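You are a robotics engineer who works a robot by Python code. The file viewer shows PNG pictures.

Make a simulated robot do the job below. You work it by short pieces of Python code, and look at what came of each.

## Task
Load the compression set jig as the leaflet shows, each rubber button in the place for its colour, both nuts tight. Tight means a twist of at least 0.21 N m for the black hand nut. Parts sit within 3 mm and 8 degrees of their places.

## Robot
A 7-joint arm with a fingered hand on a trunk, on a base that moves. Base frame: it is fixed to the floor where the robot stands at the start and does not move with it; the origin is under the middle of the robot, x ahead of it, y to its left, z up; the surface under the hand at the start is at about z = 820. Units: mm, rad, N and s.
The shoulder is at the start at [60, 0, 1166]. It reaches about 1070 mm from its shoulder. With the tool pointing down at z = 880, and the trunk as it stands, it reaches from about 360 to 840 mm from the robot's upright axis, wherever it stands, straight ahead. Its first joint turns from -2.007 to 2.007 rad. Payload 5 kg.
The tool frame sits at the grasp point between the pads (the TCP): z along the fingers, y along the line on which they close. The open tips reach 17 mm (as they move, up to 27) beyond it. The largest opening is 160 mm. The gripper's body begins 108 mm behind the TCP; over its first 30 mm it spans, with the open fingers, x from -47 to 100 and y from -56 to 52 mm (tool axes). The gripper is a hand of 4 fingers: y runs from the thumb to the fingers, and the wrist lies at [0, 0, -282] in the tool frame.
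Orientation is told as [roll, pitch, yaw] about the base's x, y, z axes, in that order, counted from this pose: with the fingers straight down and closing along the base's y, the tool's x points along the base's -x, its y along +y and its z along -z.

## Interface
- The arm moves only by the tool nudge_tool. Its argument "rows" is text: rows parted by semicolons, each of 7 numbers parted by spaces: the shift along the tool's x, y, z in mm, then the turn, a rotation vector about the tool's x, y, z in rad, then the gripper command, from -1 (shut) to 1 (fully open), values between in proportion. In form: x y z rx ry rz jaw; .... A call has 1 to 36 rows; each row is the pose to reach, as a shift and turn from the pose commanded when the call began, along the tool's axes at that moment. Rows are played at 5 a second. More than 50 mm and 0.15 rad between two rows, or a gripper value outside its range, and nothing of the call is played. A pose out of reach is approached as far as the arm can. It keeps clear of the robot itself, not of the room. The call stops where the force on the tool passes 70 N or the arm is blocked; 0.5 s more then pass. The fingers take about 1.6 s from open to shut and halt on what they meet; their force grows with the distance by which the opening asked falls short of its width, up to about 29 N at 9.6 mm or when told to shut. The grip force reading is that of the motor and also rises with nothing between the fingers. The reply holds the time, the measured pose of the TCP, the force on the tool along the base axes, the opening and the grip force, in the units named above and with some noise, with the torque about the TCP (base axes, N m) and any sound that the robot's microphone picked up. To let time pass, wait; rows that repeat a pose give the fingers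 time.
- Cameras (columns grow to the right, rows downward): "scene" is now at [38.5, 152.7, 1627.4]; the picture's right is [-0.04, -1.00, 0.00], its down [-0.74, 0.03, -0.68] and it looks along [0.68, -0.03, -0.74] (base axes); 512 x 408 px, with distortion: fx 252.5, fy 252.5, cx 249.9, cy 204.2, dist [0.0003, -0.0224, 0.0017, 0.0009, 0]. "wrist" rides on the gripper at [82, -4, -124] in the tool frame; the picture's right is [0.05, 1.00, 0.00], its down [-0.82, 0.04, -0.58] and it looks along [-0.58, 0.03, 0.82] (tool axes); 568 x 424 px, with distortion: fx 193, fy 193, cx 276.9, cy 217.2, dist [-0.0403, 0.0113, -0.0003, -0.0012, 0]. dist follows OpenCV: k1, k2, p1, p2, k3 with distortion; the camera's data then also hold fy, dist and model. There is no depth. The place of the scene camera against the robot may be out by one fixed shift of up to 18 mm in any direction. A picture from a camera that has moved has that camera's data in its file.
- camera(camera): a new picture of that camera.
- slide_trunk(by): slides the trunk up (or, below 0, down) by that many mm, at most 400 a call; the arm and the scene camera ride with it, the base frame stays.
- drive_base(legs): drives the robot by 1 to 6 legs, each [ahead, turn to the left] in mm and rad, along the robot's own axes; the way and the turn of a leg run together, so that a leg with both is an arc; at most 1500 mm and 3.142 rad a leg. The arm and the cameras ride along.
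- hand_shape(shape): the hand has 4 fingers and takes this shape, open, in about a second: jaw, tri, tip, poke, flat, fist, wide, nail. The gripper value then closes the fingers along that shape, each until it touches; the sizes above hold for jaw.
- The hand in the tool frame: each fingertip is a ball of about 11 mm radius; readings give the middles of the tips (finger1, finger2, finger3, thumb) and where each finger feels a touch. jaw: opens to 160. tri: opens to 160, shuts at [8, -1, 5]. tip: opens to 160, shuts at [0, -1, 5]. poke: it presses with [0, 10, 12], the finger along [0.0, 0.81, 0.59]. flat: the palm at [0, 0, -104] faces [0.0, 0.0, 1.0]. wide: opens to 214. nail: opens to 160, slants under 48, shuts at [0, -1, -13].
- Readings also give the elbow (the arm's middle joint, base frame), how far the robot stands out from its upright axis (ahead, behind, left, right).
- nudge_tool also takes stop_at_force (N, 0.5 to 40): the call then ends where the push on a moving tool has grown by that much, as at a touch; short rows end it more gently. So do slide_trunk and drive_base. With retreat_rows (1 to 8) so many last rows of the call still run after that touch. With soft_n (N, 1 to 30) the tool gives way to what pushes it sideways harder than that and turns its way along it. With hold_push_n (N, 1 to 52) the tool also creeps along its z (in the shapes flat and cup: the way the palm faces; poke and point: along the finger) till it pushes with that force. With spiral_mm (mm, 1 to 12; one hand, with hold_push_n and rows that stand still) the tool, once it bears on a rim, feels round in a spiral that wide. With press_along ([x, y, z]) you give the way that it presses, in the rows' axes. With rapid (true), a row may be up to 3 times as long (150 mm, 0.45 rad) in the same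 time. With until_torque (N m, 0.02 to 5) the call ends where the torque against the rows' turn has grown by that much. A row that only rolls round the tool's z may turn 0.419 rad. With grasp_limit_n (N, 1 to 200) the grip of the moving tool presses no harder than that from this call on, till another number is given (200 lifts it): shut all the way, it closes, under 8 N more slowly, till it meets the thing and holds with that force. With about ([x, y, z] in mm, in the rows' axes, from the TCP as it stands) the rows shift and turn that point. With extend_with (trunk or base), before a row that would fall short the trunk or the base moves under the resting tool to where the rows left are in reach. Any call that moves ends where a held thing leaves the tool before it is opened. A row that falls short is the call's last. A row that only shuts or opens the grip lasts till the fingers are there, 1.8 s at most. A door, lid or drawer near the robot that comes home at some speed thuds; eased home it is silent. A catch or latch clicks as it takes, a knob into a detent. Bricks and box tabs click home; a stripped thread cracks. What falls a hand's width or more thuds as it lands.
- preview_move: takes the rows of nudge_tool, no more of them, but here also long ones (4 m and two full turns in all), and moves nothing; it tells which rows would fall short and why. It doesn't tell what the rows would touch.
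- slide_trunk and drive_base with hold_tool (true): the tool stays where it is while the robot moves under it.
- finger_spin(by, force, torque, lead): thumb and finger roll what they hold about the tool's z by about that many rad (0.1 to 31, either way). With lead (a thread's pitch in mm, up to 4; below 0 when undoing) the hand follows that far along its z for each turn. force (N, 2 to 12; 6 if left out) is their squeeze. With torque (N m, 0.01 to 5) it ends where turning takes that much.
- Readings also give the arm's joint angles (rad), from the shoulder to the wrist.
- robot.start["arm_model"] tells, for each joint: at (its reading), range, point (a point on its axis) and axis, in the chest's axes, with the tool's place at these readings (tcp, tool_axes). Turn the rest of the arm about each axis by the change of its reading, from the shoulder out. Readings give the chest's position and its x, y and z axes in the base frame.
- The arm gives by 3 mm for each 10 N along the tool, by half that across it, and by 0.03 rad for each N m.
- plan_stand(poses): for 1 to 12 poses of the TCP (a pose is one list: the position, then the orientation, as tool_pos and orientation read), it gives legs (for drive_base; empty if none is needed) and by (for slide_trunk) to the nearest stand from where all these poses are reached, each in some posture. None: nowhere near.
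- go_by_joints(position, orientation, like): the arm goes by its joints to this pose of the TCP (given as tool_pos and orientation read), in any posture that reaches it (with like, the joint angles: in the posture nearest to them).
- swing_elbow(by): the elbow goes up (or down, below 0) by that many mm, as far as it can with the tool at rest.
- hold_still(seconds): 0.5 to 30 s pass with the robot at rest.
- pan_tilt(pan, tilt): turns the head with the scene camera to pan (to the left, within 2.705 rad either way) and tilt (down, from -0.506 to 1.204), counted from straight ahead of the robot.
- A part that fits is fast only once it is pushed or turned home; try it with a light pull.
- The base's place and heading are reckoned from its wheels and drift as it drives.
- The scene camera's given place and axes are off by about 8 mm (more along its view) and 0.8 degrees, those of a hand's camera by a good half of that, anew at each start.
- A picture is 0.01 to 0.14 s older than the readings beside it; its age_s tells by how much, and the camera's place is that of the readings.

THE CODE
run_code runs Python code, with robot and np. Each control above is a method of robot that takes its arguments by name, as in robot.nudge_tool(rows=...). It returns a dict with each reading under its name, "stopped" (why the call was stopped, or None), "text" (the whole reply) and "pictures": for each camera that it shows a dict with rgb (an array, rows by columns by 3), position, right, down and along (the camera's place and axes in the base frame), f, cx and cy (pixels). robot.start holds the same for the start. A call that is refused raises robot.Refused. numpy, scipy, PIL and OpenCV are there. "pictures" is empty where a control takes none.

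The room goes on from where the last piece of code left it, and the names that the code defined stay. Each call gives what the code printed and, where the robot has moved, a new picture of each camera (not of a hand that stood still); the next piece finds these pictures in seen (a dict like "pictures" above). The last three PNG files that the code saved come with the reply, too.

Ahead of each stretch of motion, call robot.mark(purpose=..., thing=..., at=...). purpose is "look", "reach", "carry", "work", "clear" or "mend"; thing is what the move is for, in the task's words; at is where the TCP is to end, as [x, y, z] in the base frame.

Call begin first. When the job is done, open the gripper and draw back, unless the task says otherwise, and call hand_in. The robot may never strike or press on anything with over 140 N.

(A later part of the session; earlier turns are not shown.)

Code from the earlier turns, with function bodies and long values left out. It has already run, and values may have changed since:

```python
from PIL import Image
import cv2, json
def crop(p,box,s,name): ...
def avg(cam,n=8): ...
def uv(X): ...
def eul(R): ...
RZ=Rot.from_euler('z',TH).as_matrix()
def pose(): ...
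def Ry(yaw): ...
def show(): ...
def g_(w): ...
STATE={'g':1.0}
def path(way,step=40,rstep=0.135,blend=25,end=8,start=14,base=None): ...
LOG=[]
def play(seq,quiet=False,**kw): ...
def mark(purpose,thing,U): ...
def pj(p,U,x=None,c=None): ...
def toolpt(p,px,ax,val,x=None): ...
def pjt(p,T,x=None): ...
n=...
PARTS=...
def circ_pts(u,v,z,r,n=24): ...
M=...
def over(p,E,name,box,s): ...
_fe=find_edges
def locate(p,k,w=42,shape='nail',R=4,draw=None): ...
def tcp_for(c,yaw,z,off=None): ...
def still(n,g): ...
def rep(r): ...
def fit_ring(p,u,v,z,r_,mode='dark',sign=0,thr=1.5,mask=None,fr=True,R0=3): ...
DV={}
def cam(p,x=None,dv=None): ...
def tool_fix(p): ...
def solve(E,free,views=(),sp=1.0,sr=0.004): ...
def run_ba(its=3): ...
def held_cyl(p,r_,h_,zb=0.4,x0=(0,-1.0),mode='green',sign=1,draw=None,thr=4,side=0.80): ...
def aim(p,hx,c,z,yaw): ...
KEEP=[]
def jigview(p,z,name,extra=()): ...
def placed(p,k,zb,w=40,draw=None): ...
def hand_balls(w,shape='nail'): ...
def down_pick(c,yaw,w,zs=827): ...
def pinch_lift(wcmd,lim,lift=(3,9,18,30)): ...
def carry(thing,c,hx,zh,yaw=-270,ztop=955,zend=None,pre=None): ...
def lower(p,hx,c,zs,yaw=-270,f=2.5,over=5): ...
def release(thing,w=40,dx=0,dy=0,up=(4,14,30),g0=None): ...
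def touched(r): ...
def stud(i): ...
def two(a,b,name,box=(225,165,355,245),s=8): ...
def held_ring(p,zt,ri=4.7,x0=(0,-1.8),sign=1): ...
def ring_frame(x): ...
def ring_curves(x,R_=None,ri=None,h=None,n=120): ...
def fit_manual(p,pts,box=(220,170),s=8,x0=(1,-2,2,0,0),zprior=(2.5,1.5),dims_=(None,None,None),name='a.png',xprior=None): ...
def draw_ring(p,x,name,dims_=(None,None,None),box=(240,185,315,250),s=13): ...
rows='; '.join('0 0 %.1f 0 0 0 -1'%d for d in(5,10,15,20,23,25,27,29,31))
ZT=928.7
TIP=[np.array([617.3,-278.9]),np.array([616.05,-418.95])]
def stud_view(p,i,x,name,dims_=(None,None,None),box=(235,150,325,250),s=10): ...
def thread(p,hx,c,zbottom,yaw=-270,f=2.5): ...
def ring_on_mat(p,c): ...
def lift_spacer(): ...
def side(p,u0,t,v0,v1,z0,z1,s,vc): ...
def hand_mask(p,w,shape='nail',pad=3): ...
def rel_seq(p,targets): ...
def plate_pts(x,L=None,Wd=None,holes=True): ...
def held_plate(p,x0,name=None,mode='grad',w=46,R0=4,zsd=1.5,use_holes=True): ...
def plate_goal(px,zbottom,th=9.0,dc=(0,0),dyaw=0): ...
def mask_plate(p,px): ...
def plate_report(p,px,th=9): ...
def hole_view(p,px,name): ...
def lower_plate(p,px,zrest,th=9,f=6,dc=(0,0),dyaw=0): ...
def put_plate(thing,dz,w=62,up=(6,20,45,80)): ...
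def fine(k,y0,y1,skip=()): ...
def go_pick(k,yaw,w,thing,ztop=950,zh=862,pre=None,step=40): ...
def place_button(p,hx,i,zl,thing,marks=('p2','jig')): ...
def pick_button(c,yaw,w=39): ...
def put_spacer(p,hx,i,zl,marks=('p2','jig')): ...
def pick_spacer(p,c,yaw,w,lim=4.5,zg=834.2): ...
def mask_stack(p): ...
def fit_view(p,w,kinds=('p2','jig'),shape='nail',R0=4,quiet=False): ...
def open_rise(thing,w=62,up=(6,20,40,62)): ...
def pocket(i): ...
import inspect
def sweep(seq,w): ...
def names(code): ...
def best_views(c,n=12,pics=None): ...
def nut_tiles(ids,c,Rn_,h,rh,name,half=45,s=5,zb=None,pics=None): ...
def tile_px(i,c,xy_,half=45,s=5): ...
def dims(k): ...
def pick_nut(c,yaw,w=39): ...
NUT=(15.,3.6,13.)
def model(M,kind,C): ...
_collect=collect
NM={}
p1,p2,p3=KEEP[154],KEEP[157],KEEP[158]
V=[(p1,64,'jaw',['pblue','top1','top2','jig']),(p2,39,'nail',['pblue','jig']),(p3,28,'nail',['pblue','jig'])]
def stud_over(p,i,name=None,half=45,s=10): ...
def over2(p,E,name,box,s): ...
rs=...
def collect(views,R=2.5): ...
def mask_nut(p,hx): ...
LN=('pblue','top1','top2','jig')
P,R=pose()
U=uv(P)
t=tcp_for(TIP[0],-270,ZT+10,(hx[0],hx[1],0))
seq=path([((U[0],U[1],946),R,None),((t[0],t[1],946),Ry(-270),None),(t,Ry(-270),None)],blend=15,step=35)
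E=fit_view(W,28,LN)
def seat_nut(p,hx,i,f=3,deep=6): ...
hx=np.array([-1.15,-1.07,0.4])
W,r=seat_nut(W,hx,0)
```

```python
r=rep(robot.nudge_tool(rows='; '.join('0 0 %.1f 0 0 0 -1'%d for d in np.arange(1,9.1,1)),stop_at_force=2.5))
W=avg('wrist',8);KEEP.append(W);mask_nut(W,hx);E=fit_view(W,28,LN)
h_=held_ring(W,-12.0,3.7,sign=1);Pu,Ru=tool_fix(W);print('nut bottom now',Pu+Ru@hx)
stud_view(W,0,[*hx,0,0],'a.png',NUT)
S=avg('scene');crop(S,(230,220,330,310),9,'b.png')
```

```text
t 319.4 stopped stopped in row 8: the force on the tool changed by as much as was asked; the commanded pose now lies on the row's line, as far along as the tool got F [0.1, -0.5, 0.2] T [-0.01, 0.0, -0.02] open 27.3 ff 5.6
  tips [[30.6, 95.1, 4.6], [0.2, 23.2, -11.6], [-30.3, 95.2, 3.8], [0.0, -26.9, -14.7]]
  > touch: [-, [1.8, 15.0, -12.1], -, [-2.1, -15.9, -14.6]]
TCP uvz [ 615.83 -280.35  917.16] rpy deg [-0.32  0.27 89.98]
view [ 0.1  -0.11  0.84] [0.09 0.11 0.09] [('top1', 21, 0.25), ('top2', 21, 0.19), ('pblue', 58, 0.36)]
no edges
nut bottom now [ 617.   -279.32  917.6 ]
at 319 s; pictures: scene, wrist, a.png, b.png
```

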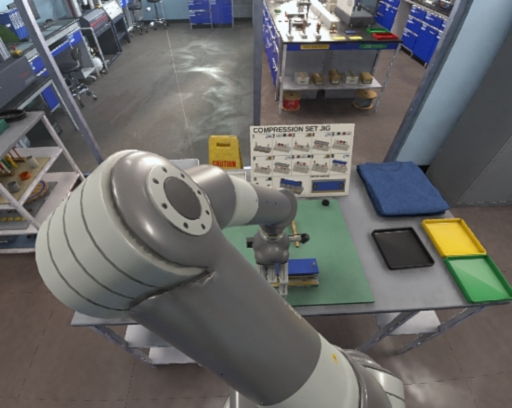

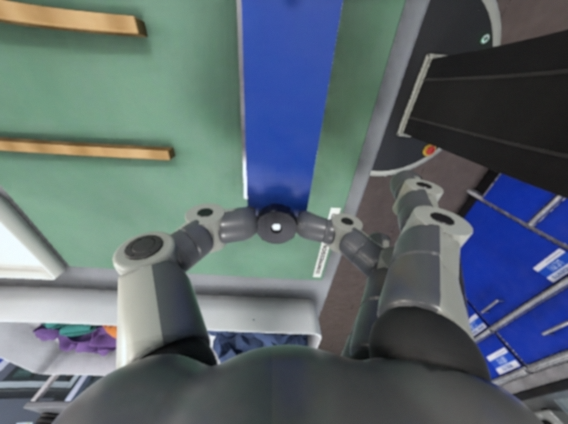

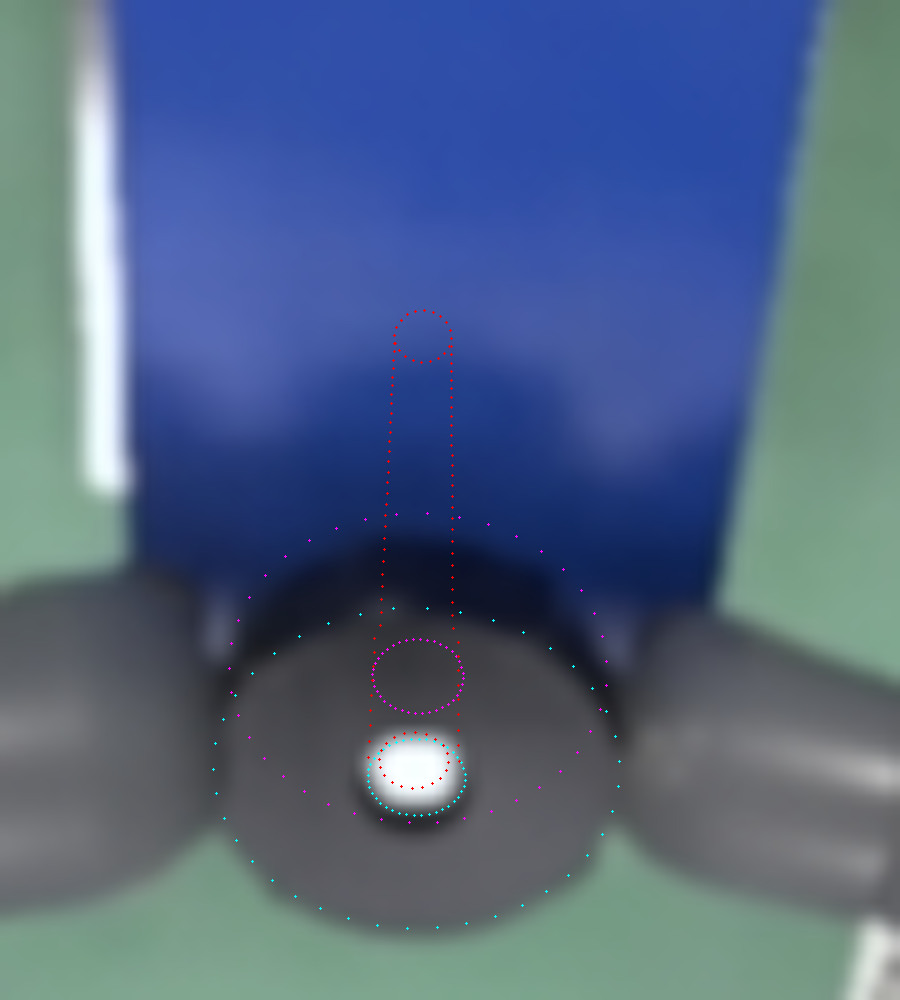

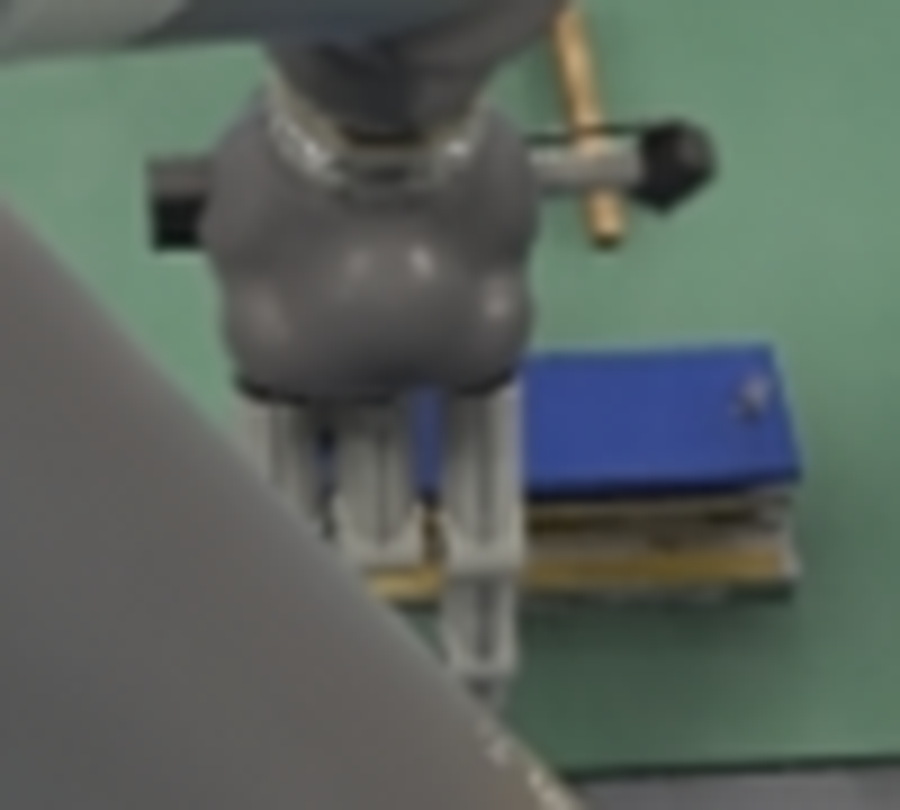

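```python
mark('work','black hand nut',(Pu[0],Pu[1],911))
Wb=W
r=robot.finger_spin(by=6.3,force=6,torque=0.1,lead=1.0);print(r['text']);show()
W=avg('wrist',8);KEEP.append(W);mask_nut(W,hx);E=fit_view(W,34,LN);print(tool_fix(W)[0])
stud_view(W,0,[*hx,0,0],'a.png',NUT)
```

```text
time_s: 359.3
tool_pos: [676.0, 61.3, 913.9]
orientation: [-0.004, 0.0, 1.04]
ft_force: [0.3, 0.7, -1.1]
mean force: [0.2, -0.11, 0.09]
torque: [-0.04, 0.0, 0.0]
opening: 37.1
finger_force: 0.0
shape: nail
fingertips: [[29.4, 121.6, -12.1], [-0.9, 29.1, -11.6], [-29.6, 125.7, -15.1], [0.0, -31.5, -14.0]]
joint angles: [-1.419, 1.365, -1.574, 2.346, 0.897, 1.712, 2.737]
elbow: [300.8, 180.9, 1245.9]
trunk travel left (down, up): [-776.0, 214.0]
robot x, y, heading: [339.8, -216.0, 0.503]
stands out: [487.0, 302.0, 451.0, 345.0]
chest position: [342.0, -215.7, 1165.8]
chest axes: [[0.8762, 0.482, 0.0], [-0.482, 0.8762, -0.0002], [-0.0001, 0.0002, 1.0]]
head pan, tilt: [-0.04, 0.829]
fingers rolled: 6.301
strokes: 4
TCP uvz [ 617.34 -278.23  915.22] rpy deg [-0.17 -0.04 30.21]
view [-1.73  0.76 -0.27] [-0.03 -0.63  0.13] [('top2', 17, 0.25), ('pblue', 10, 0.59)]
[ 615.62 -277.47  914.94]
at 359 s; pictures: scene, wrist, a.png
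```

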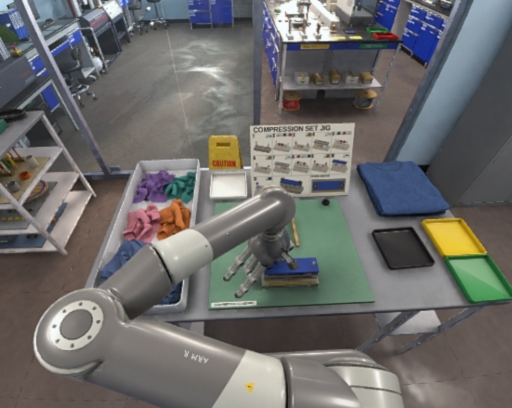

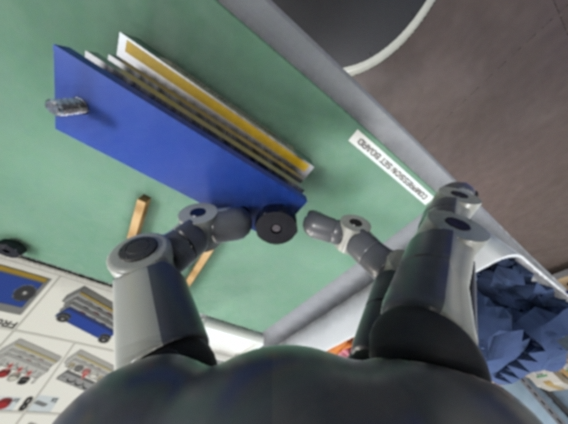

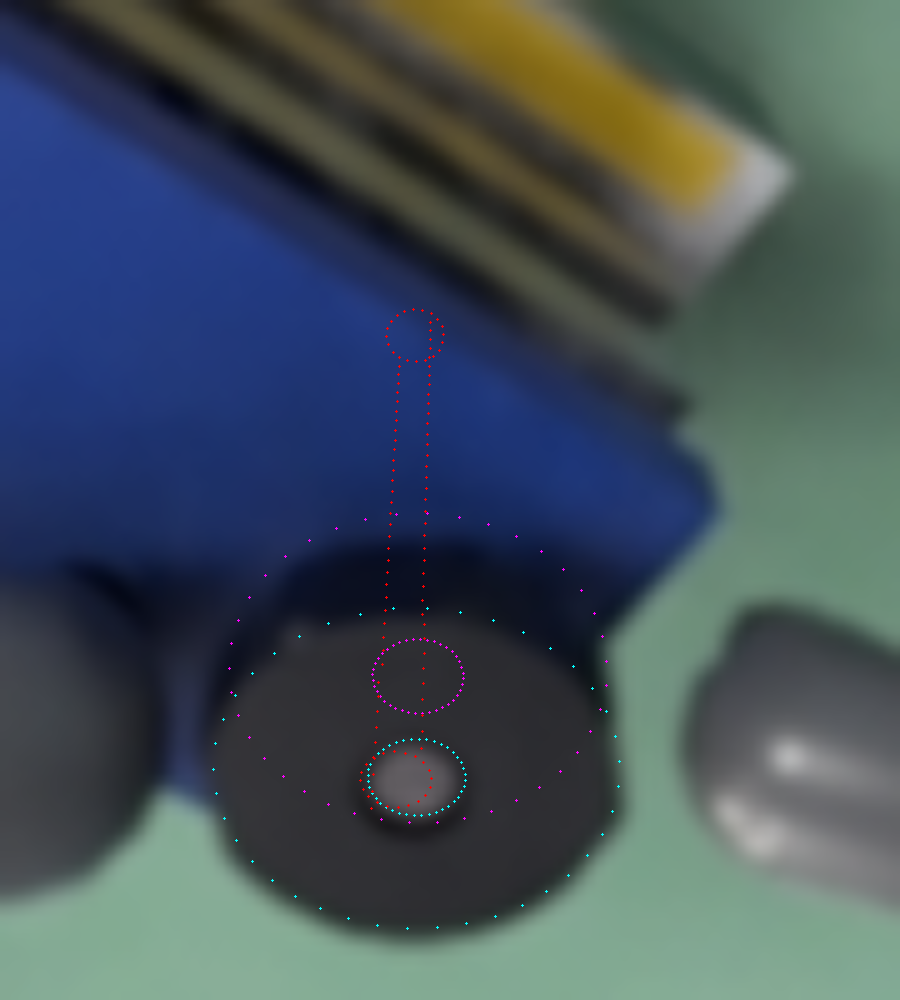

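```python
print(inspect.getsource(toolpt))
def tip_px(p,guess=None):
    """centre of the stud's flat tip, seen in the nut's hole"""
    g=cv2.GaussianBlur(p['rgb'].astype(np.float32).mean(2),(0,0),.6);y0,x0=219,267;a=g[y0:y0+19,x0:x0+19]
    bg=np.median(g[y0-3:y0+22,x0-3:x0+22]);w=np.clip(a-(bg+(a.max()-bg)*.4),0,None);w=np.minimum(w,w.max()*.5)
    yy,xx=np.mgrid[:19,:19];return np.array([x0+(w*xx).sum()/w.sum(),y0+(w*yy).sum()/w.sum()])
print(tip_px(Wb),tip_px(W))
print(toolpt(Wb,tip_px(Wb),-(ZT-918.0)),toolpt(W,tip_px(W),-(ZT-915.2)))
def roll_rows(angs,a,dz,g,xy0=(0,0)):
    out=[]
    for th,z,gg,d in zip(angs,np.broadcast_to(dz,len(angs)),np.broadcast_to(g,len(angs)),np.broadcast_to(xy0,(len(angs),2))):
        c_,s_=np.cos(th),np.sin(th);sx=a[0]-(c_*a[0]-s_*a[1])+d[0];sy=a[1]-(s_*a[0]+c_*a[1])+d[1]
        out.append('%.2f %.2f %.2f 0 0 %.4f %.4f'%(sx,sy,z,th,gg))
    return out
def ramp(total,vmax=.41,v0=.22):
    n=int(np.ceil((abs(total)-2*v0)/vmax));st=np.r_[v0,np.full(n,(abs(total)-2*v0)/n),v0];return np.sign(total)*np.cumsum(st)
an=ramp(-np.radians(335));n=len(an);print(n)
dz=-np.interp(np.degrees(-an),[0,75,205,290,335],[0,22,22,3,0])
rows=roll_rows(an,(-1.6,-1.2),dz,g_(38))
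print(robot.preview_move(rows='; '.join(rows))['text'])
```

```text
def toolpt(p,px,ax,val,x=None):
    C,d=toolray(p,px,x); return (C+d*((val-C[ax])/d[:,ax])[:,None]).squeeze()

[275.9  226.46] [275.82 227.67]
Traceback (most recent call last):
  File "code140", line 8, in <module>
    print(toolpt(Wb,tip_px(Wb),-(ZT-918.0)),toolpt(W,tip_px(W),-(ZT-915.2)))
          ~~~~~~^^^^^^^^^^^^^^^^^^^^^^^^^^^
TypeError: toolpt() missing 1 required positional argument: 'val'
at 359 s; pictures: none, as the robot has not moved
```

```python
print(toolpt(Wb,tip_px(Wb),2,-(ZT-918.0)),toolpt(W,tip_px(W),2,-(ZT-915.6)))
def roll_rows(angs,a,dz,g,xy0=(0,0)):
    out=[]
    for th,z,gg,d in zip(angs,np.broadcast_to(dz,len(angs)),np.broadcast_to(g,len(angs)),np.broadcast_to(xy0,(len(angs),2))):
        c_,s_=np.cos(th),np.sin(th);sx=a[0]-(c_*a[0]-s_*a[1])+d[0];sy=a[1]-(s_*a[0]+c_*a[1])+d[1]
        out.append('%.2f %.2f %.2f 0 0 %.4f %.4f'%(sx,sy,z,th,gg))
    return out
def ramp(total,vmax=.41,v0=.22):
    n=int(np.ceil((abs(total)-2*v0)/vmax));st=np.r_[v0,np.full(n,(abs(total)-2*v0)/n),v0];return np.sign(total)*np.cumsum(st)
an=ramp(-np.radians(335));n=len(an);print(n)
dz=-np.interp(np.degrees(-an),[0,75,205,290,335],[0,22,22,3,0])
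rows=roll_rows(an,(-1.6,-1.2),dz,g_(38))
try: print(robot.preview_move(rows='; '.join(rows))['text'])
except Exception as e: print(e)
print(dz)
```

```text
[ -1.85  -1.25 -10.7 ] [ -1.12  -1.32 -13.1 ]
16
every row is in reach
fingertips at the last pose, as now bent (base frame): [[581.0, 145.0, 925.0], [658.0, 86.0, 925.0], [629.0, 182.0, 929.0], [693.0, 36.0, 928.0]]
[ -3.7  -10.19 -16.68 -22.   -22.   -22.   -22.   -22.   -22.   -20.49 -15.54 -10.6   -5.65  -2.32  -0.84  -0.  ]
at 359 s; pictures: scene, wrist
```

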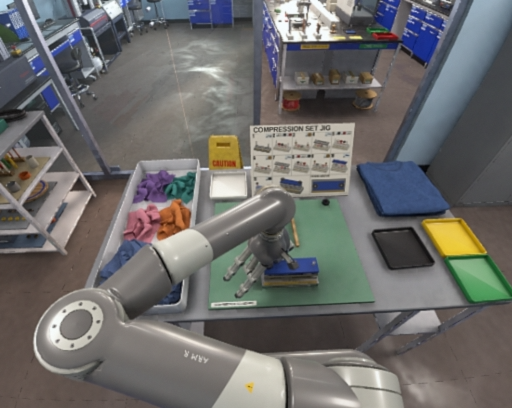

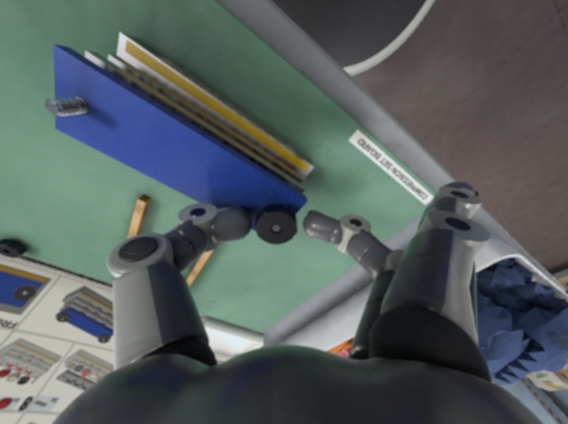

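```python
NA=np.array([-1.5,-1.3])
an=ramp(-np.radians(335));dz=-np.interp(np.degrees(-an),[0,75,230,335],[0,22,22,8])
an=np.r_[an,an[-1],an[-1]];dz=np.r_[dz,-3,0.3]
r=rep(robot.nudge_tool(rows='; '.join(roll_rows(an,NA,dz,g_(39)))));STATE['g']=g_(39);print(r['joint angles'],r['elbow'])
W=avg('wrist',6);KEEP.append(W)
def nut_view(p,name='a.png'):
    draw_ring(p,[*NA,0.4,0,0],name,NUT,box=(225,175,330,260),s=9);t_=tip_px(p);print('tip px',t_)
nut_view(W)
```

```text
Traceback (most recent call last):
  File "code142", line 4, in <module>
    r=rep(robot.nudge_tool(rows='; '.join(roll_rows(an,NA,dz,g_(39)))));STATE['g']=g_(39);print(r['joint angles'],r['elbow'])
          ~~~~~~~~~~~~~~~~^^^^^^^^^^^^^^^^^^^^^^^^^^^^^^^^^^^^^^^^^^^^
Refused: row 1 steps farther than a row can; nothing moved
at 359 s; pictures: scene, wrist
```

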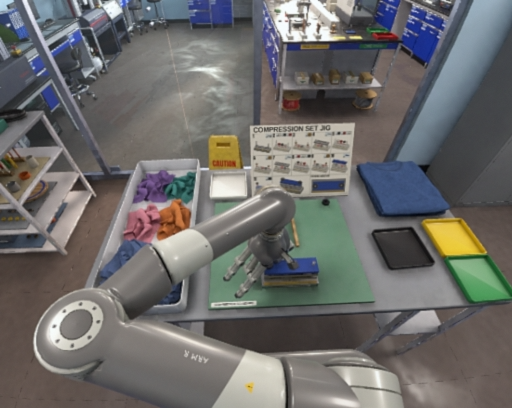

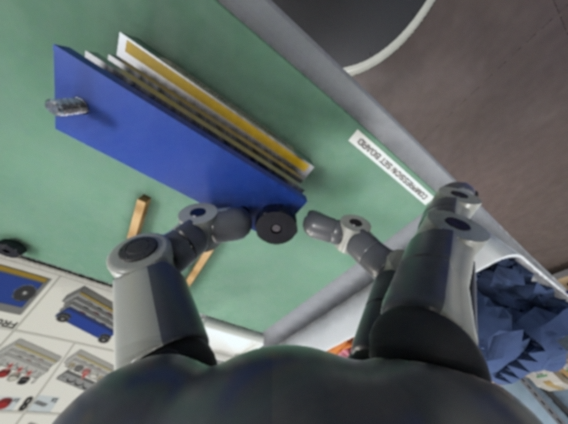

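```python
r=rep(robot.nudge_tool(rows='; '.join(roll_rows(an,NA,dz,g_(39))),rapid=True));STATE['g']=g_(39);print(r['joint angles'],r['elbow'])
W=avg('wrist',6);KEEP.append(W)
def nut_view(p,name='a.png'):
    draw_ring(p,[*NA,0.4,0,0],name,NUT,box=(225,175,330,260),s=9);t_=tip_px(p);print('tip px',t_)
nut_view(W)
```

```text
t 363.3 stopped None F [0.5, 0.6, -0.9] T [-0.01, 0.01, -0.02] open 37.4 ff 0.0
  tips [[30.0, 121.6, -12.5], [-0.9, 29.1, -11.6], [-29.6, 125.7, -15.1], [0.0, -31.5, -14.0]]
TCP uvz [ 618.12 -276.56  912.54] rpy deg [-0.09 -0.19  5.34]
[-0.668, 0.346, -0.478, 2.346, 0.169, 0.585, -1.89] [473.2, -43.3, 1519.2]
tip px [274.06 229.06]
at 363 s; pictures: scene, wrist, a.png
```

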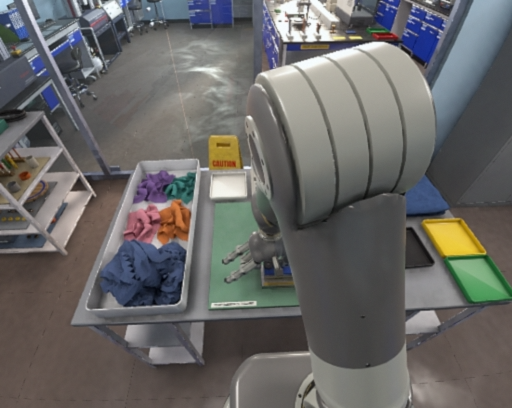

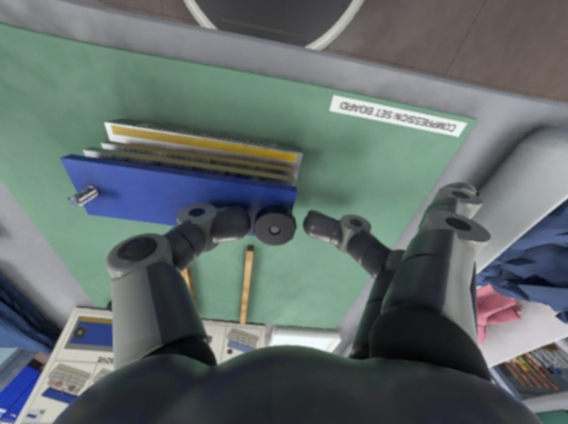

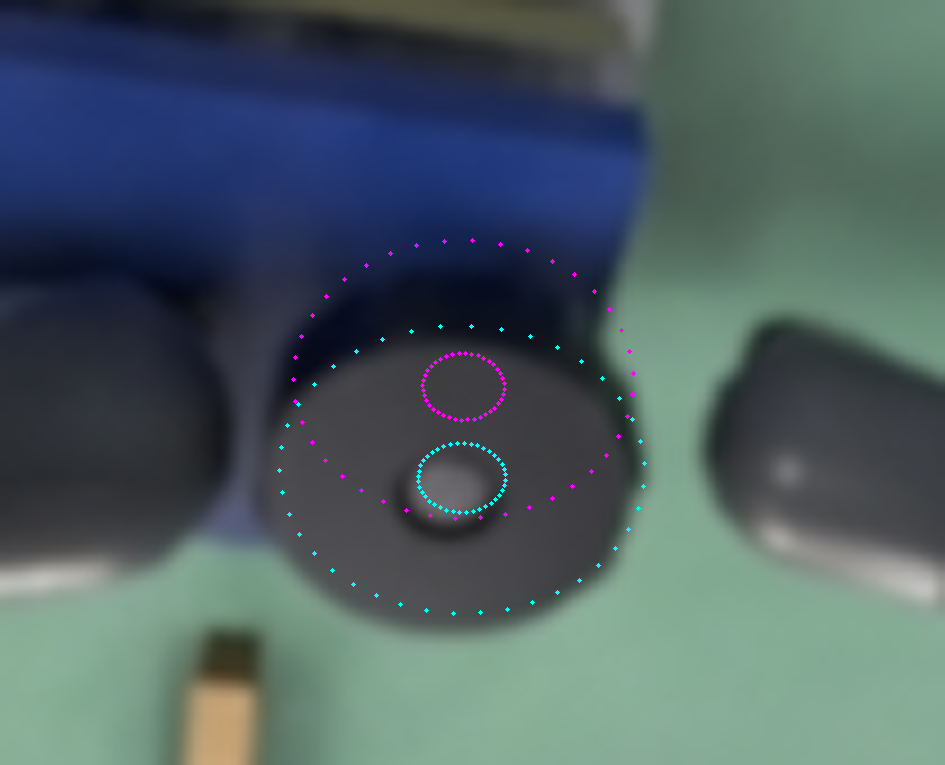

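```python
def fit_top(p,w,extra=(),draw=None,i=0):
    """view fit on the blue plate, the battens' ends and the jig"""
    m=np.zeros((424,568),np.uint8)
    for j in(0,1):
        X=np.vstack([circ_pts(*TIP[j],z,19 if j in NUTS else 7,20)[0] for z in(910,932)]);q=pj(p,X)
        if np.all(np.abs(q)<3000): cv2.fillConvexPoly(m,cv2.convexHull(q.astype(np.int32)),1)
    NM[id(p)]=m;E=fit_view(p,w,LN)
    Pu,Ru=tool_fix(p);a=Ru.T@(np.r_[TIP[i],ZT]-Pu);print('TCP',Pu,'stud tip in tool',a,'px',pj(p,[*TIP[i],ZT])[0])
    if draw: over2(p,E,draw,(0,60,400,340),3)
    return Pu,a
NUTS={0}
fit_top(W,39,draw='a.png')
print(toolpt(W,tip_px(W),2,-(ZT-tool_fix(W)[0][2])))
```

```text
view [-1.83  0.19  1.45] [ 0.18 -0.49 -0.13] [('top1', 21, 0.17), ('pblue', 19, 0.13)]
TCP [ 616.29 -276.37  913.99] stud tip in tool [ -0.81  -3.09 -14.7 ] px [273.4 228.6]
[ -1.22  -2.59 -14.71]
at 363 s; pictures: a.png
```

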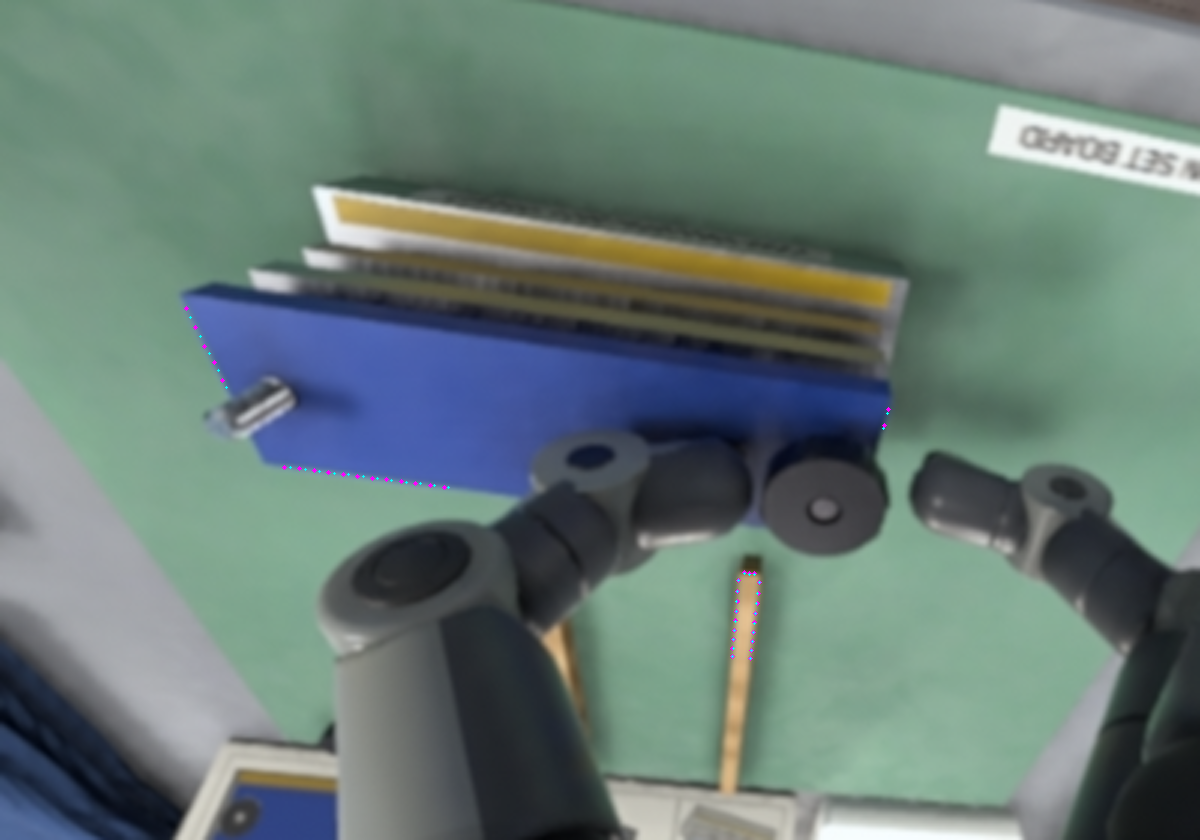

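```python
NA=np.array([-0.4,-1.4]);PITCH=1.4
def yaw_now(near):
    y=np.degrees(eul(RZ.T@pose()[1])[2]);return y+360*np.round((near-y)/360)
def wind_grip(ang,dxy=(0,0),dz=0,F=8,w=38,opening_first=True):
    an=ramp(-ang,v0=min(.22,ang/3));fr=an/an[-1]
    rows=(['0 0 0 0 0 0 %.4f'%g_(w)] if opening_first else [])+roll_rows(an,NA,dz*fr,g_(w),np.outer(fr,dxy))
    last=rows[-1].rsplit(' ',1)[0];rows+=[last+' -1']
    r=robot.nudge_tool(rows='; '.join(rows),rapid=True,grasp_limit_n=F);STATE['g']=-1;brief('grip',r);return r
def turn(ang,tq,vmax=.41):
    an=ramp(ang,vmax=vmax,v0=min(.22,vmax))
    r=robot.nudge_tool(rows='; '.join(roll_rows(an,NA,PITCH*an/2/np.pi,-1)),rapid=True,until_torque=tq);brief('turn',r);return r
def brief(n,r):
    LOG.append(r);P,R=pose();e=np.degrees(eul(RZ.T@R))
    tl=[l for l in r['text'].split('\n') if l.startswith(('touch','sound','heard'))]
    print(n,'t',r['time_s'],'yaw %.0f'%e[2],'uvz',np.round(uv(P),1),'F',r['ft_force'],'T',r['torque'],'open',r['opening'],'ff',r['finger_force'],'q7',r['joint angles'][6],'|',r['stopped'],'\n    ',tl,'idle',r['fingertips'][0])
    known=('time_s','tool_pos','orientation','ft_force','torque','opening','finger_force','shape','fingertips','joint angles','elbow','trunk travel','robot x','stands out','chest','head pan','joints allow','touch','mean force','stopped')
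    for l in r['text'].split('\n'):
        if not l.startswith(known): print('  >',l)
mark('work','black hand nut',(*TIP[0],912))
r=wind_grip(np.radians(37),dxy=(-.65,-1.4),opening_first=False)
Wa=avg('wrist',4);KEEP.append(Wa)
r=turn(np.radians(169),0.10)
W=avg('wrist',6);KEEP.append(W);nut_view(Wa,'b.png');nut_view(W)
```

```text
grip t 365.2 yaw 42 uvz [ 617.5 -277.7  914.7] F [-0.7, 0.0, -0.3] T [0.0, -0.01, -0.03] open 24.3 ff 7.8 q7 -2.417 | None 
     ['touch: [-, [-0.3, 14.3, -11.6], -, [0.0, -16.5, -14.0]]'] idle [30.7, 110.7, -2.6]
turn t 367.4 yaw -127 uvz [ 620.4 -281.6  913.8] F [-2.2, 0.5, -0.6] T [-0.01, -0.03, 0.02] open 23.8 ff 8.1 q7 -0.093 | None 
     ['touch: [-, [0.3, 13.2, -12.4], -, [0.6, -16.7, -13.6]]'] idle [29.7, 94.7, 5.1]
tip px [276.33 228.28]
tip px [275.81 227.23]
at 367 s; pictures: scene, wrist, b.png, a.png
```

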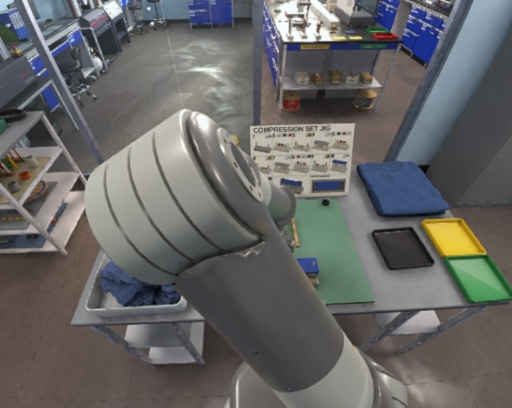

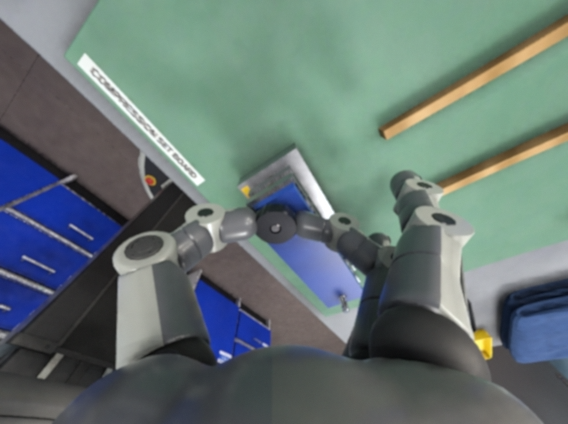

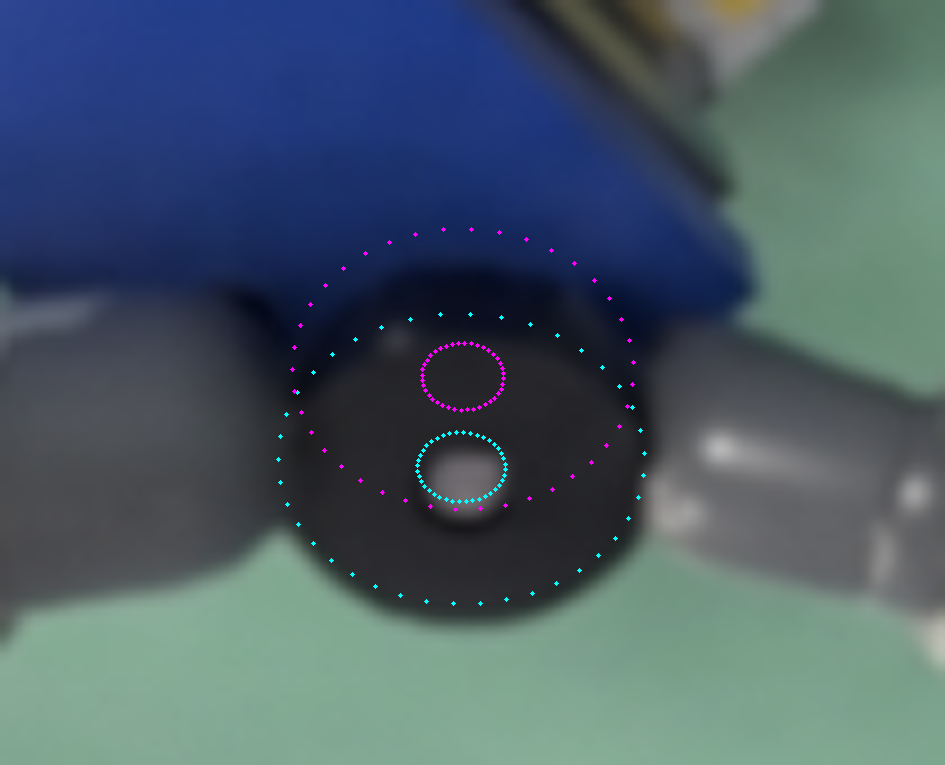

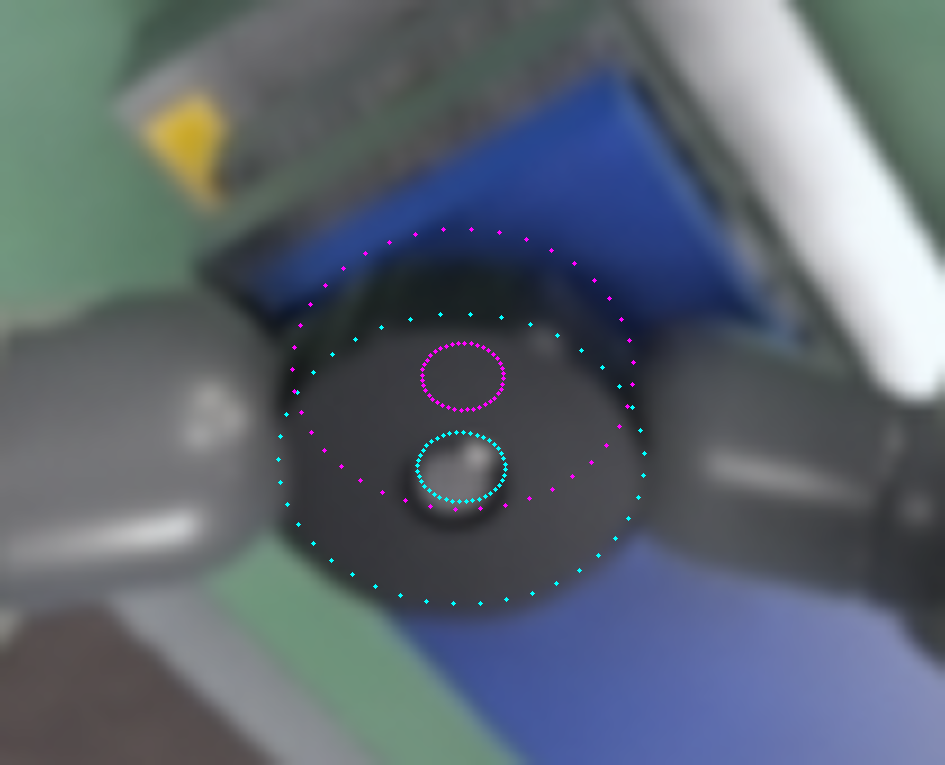

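```python
ST=np.radians(169);PIC=[]
for n in range(3):
    r=wind_grip(ST,dz=-PITCH*ST/2/np.pi)
    r=turn(ST,0.10)
    W=avg('wrist',4);KEEP.append(W);PIC.append(W)
    if r['stopped']: break
def strip(P_,name,box=(245,195,310,255),s=6):
    Image.fromarray(np.hstack([(255*(cv2.resize(p['rgb'][box[1]:box[3],box[0]:box[2]],None,fx=s,fy=s,interpolation=cv2.INTER_CUBIC)/255.)**.7).astype(np.uint8) for p in P_])).save(name)
strip(PIC,'a.png')
```

```text
grip t 371.5 yaw 42 uvz [ 617.3 -278.3  913.3] F [-2.0, 0.2, 0.0] T [-0.05, -0.02, 0.08] open 27.2 ff 5.1 q7 -2.428 | None 
     ['touch: [-, [-2.3, 15.1, -11.5], -, [1.7, -15.8, -14.4]]'] idle [29.8, 113.5, -7.0]
turn t 373.8 yaw -127 uvz [ 621.1 -281.2  913.2] F [-1.9, -0.2, 0.2] T [-0.01, -0.01, 0.04] open 24.7 ff 8.1 q7 -0.091 | None 
     ['touch: [-, [-1.9, 12.7, -12.1], -, [1.7, -17.1, -13.7]]'] idle [30.1, 95.3, 3.6]
grip t 377.9 yaw 42 uvz [ 618.8 -279.3  912.6] F [-0.6, 0.0, 0.0] T [0.0, -0.02, 0.02] open 27.7 ff 8.0 q7 -2.419 | None 
     ['touch: [-, [-1.0, 16.1, -12.3], -, [0.3, -17.5, -13.9]]'] idle [30.9, 112.5, -4.7]
turn t 380.2 yaw -127 uvz [ 619.  -280.9  914.9] F [-1.8, -1.7, -0.3] T [0.06, -0.07, 0.04] open 24.5 ff 8.2 q7 -0.087 | None 
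     ['touch: [-, [0.3, 12.7, -12.8], -, [-1.2, -17.1, -13.7]]'] idle [29.7, 95.6, 3.5]
grip t 384.3 yaw 42 uvz [ 617.4 -278.1  914.1] F [-2.5, 0.0, 0.7] T [-0.01, 0.0, 0.01] open 25.8 ff 8.1 q7 -2.4 | None 
     ['touch: [-, [-1.1, 13.9, -11.7], -, [1.5, -16.3, -14.7]]'] idle [30.0, 115.2, -6.6]
turn t 386.7 yaw -127 uvz [ 620.4 -281.4  914.2] F [-1.9, 0.0, 0.5] T [0.02, 0.0, 0.08] open 23.8 ff 8.0 q7 -0.082 | None 
     ['touch: [-, [-0.8, 13.0, -12.4], -, [1.3, -16.2, -14.2]]'] idle [30.7, 102.2, 2.1]
at 387 s; pictures: scene, wrist, a.png
```

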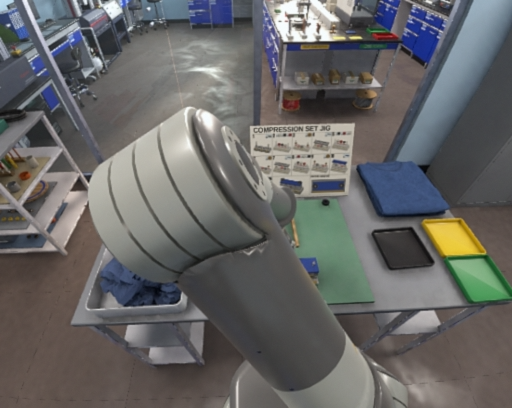

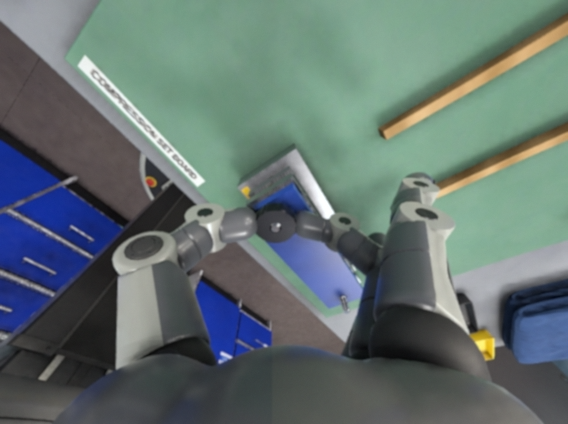

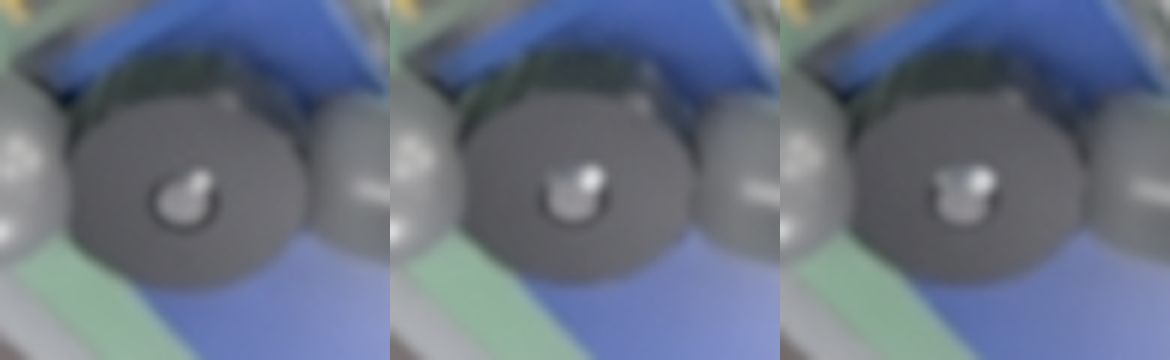

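```python
PIC=[]
for n in range(4):
    r=wind_grip(ST,dz=-PITCH*ST/2/np.pi+(.3 if n in(1,2) else 0))
    r=turn(ST,0.10)
    W=avg('wrist',4);KEEP.append(W);PIC.append(W)
    if r['stopped']: break
strip(PIC,'a.png',s=5)
fit_top(W,28)
```

```text
grip t 390.8 yaw 42 uvz [ 616.1 -278.8  913.6] F [-0.6, 0.4, 0.1] T [-0.02, -0.06, 0.03] open 27.5 ff 7.7 q7 -2.403 | None 
     ['touch: [-, [-1.2, 15.1, -12.2], -, [0.6, -17.3, -14.0]]'] idle [30.3, 111.4, -5.2]
turn t 393.1 yaw -127 uvz [ 621.  -282.   913.8] F [-2.3, -0.4, 0.0] T [0.0, 0.04, 0.03] open 26.6 ff 8.6 q7 -0.084 | None 
     ['touch: [-, [-1.6, 13.9, -12.1], -, [0.8, -18.8, -14.0]]'] idle [29.3, 95.0, 4.7]
grip t 397.2 yaw 42 uvz [ 618.1 -278.3  913.9] F [-0.8, -0.1, 0.5] T [0.0, 0.02, -0.02] open 27.9 ff 7.7 q7 -2.405 | None 
     ['touch: [-, [1.5, 15.3, -11.4], -, [-1.4, -17.1, -15.0]]'] idle [30.1, 113.0, -6.5]
turn t 399.4 yaw -127 uvz [ 621.4 -280.6  912.3] F [-2.3, -2.6, -0.3] T [0.02, 0.0, 0.04] open 25.2 ff 8.2 q7 -0.075 | None 
     ['touch: [-, [0.2, 13.1, -12.4], -, [-0.1, -16.7, -13.4]]'] idle [30.4, 98.7, 3.2]
grip t 403.7 yaw 42 uvz [ 618.2 -278.5  913.1] F [-0.6, 0.4, 0.6] T [0.01, -0.01, 0.04] open 26.2 ff 8.3 q7 -2.405 | None 
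     ['touch: [-, [-1.5, 14.2, -12.3], -, [0.7, -15.9, -15.5]]'] idle [29.4, 110.3, -3.8]
turn t 406.0 yaw -127 uvz [ 620.  -281.   911.9] F [-1.9, -2.1, 0.0] T [0.02, 0.03, 0.08] open 25.1 ff 8.1 q7 -0.082 | None 
     ['touch: [-, [-1.5, 14.8, -12.4], -, [1.5, -16.3, -13.7]]'] idle [29.6, 100.0, 3.6]
grip t 410.1 yaw 42 uvz [ 618.8 -278.3  912.9] F [-2.0, 2.7, -0.4] T [-0.05, -0.01, 0.01] open 28.4 ff 7.7 q7 -2.412 | None 
     ['touch: [-, [-1.4, 15.8, -11.6], -, [0.9, -17.1, -15.0]]'] idle [30.6, 112.8, -5.0]
turn t 412.4 yaw -127 uvz [ 621.7 -278.4  913.5] F [-2.1, 2.4, -0.2] T [0.01, -0.03, 0.09] open 25.2 ff 8.1 q7 -0.07 | None 
     ['touch: [-, [-1.6, 14.9, -12.0], -, [-2.0, -16.5, -13.7]]'] idle [29.9, 94.3, 5.3]
view [-2.11 -0.06  1.18] [ 0.3  -0.4   0.08] [('top1', 21, 0.29), ('jig', 11, 0.24), ('pblue', 16, 0.15)]
TCP [ 619.58 -278.49  914.69] stud tip in tool [ -2.07  -1.23 -14.03] px [275.88 229.47]
at 412 s; pictures: scene, wrist, a.png
```

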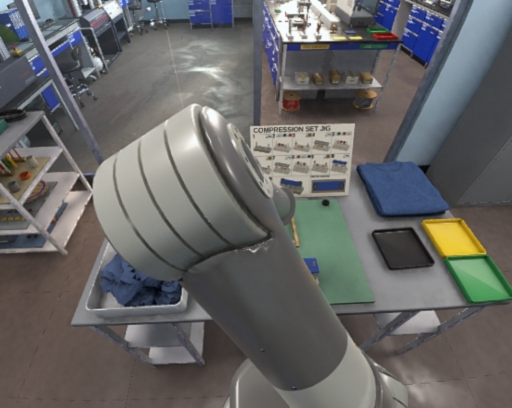

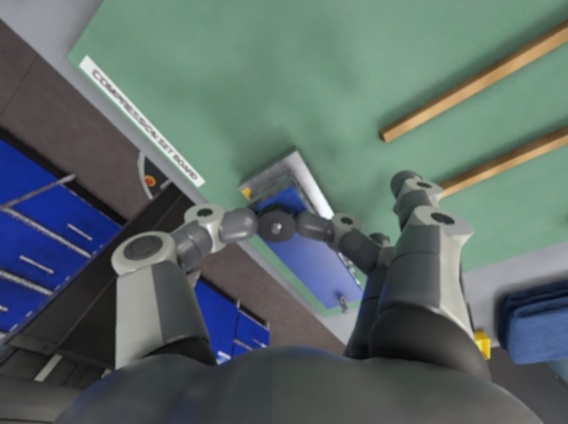

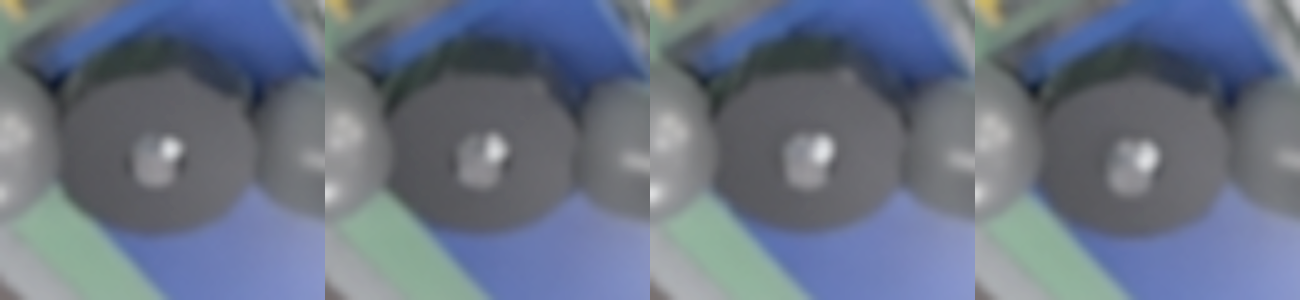

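```python
def base_to_tool(d): return (pose()[1].T@np.r_[d,0])[:2]
r=wind_grip(ST,dz=0.3,dxy=base_to_tool([-.7,.2]))
r=turn(ST,0.12,vmax=.25)
W=avg('wrist',4);KEEP.append(W);nut_view(W)
print(r['text'])
```

```text
grip t 416.3 yaw 42 uvz [ 618.  -277.2  912.9] F [0.1, -0.4, 0.6] T [-0.03, -0.02, -0.03] open 28.5 ff 3.8 q7 -2.416 | None 
     ['touch: [-, [1.1, 13.6, -12.8], -, [-2.1, -17.4, -13.7]]'] idle [29.4, 116.4, -8.1]
turn t 419.4 yaw -127 uvz [ 620.2 -279.2  913.1] F [-1.2, 3.7, 1.0] T [-0.06, 0.0, 0.07] open 21.2 ff 7.8 q7 -0.065 | None 
     ['touch: [-, [-1.4, 15.3, -13.0], -, [-2.1, -16.5, -14.1]]'] idle [30.3, 95.0, 4.6]
tip px [278.47 227.48]
time_s: 419.4
tool_pos: [677.9, 62.1, 911.3]
orientation: [0.002, 0.002, -1.706]
ft_force: [-1.2, 3.7, 1.0]
torque: [-0.06, 0.0, 0.07]
opening: 21.2
finger_force: 7.8
shape: nail
fingertips: [[30.3, 95.0, 4.6], [0.2, 19.3, -12.6], [-29.5, 93.7, 4.2], [0.2, -24.7, -13.8]]
touch: [-, [-1.4, 15.3, -13.0], -, [-2.1, -16.5, -14.1]]
joint angles: [-1.129, 0.545, -1.018, 2.337, 0.606, 0.766, -0.065]
elbow: [415.8, 31.5, 1486.3]
joints allow a turn about the tool's z of: [4.189, -4.363]
trunk travel left (down, up): [-776.0, 214.0]
robot x, y, heading: [339.8, -216.0, 0.503]
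stands out: [540.0, 302.0, 345.0, 345.0]
chest position: [342.0, -215.9, 1167.3]
chest axes: [[0.8761, 0.4822, -0.0001], [-0.4822, 0.8761, -0.0003], [-0.0001, 0.0003, 1.0]]
head pan, tilt: [-0.04, 0.829]
at 419 s; pictures: scene, wrist, a.png
```

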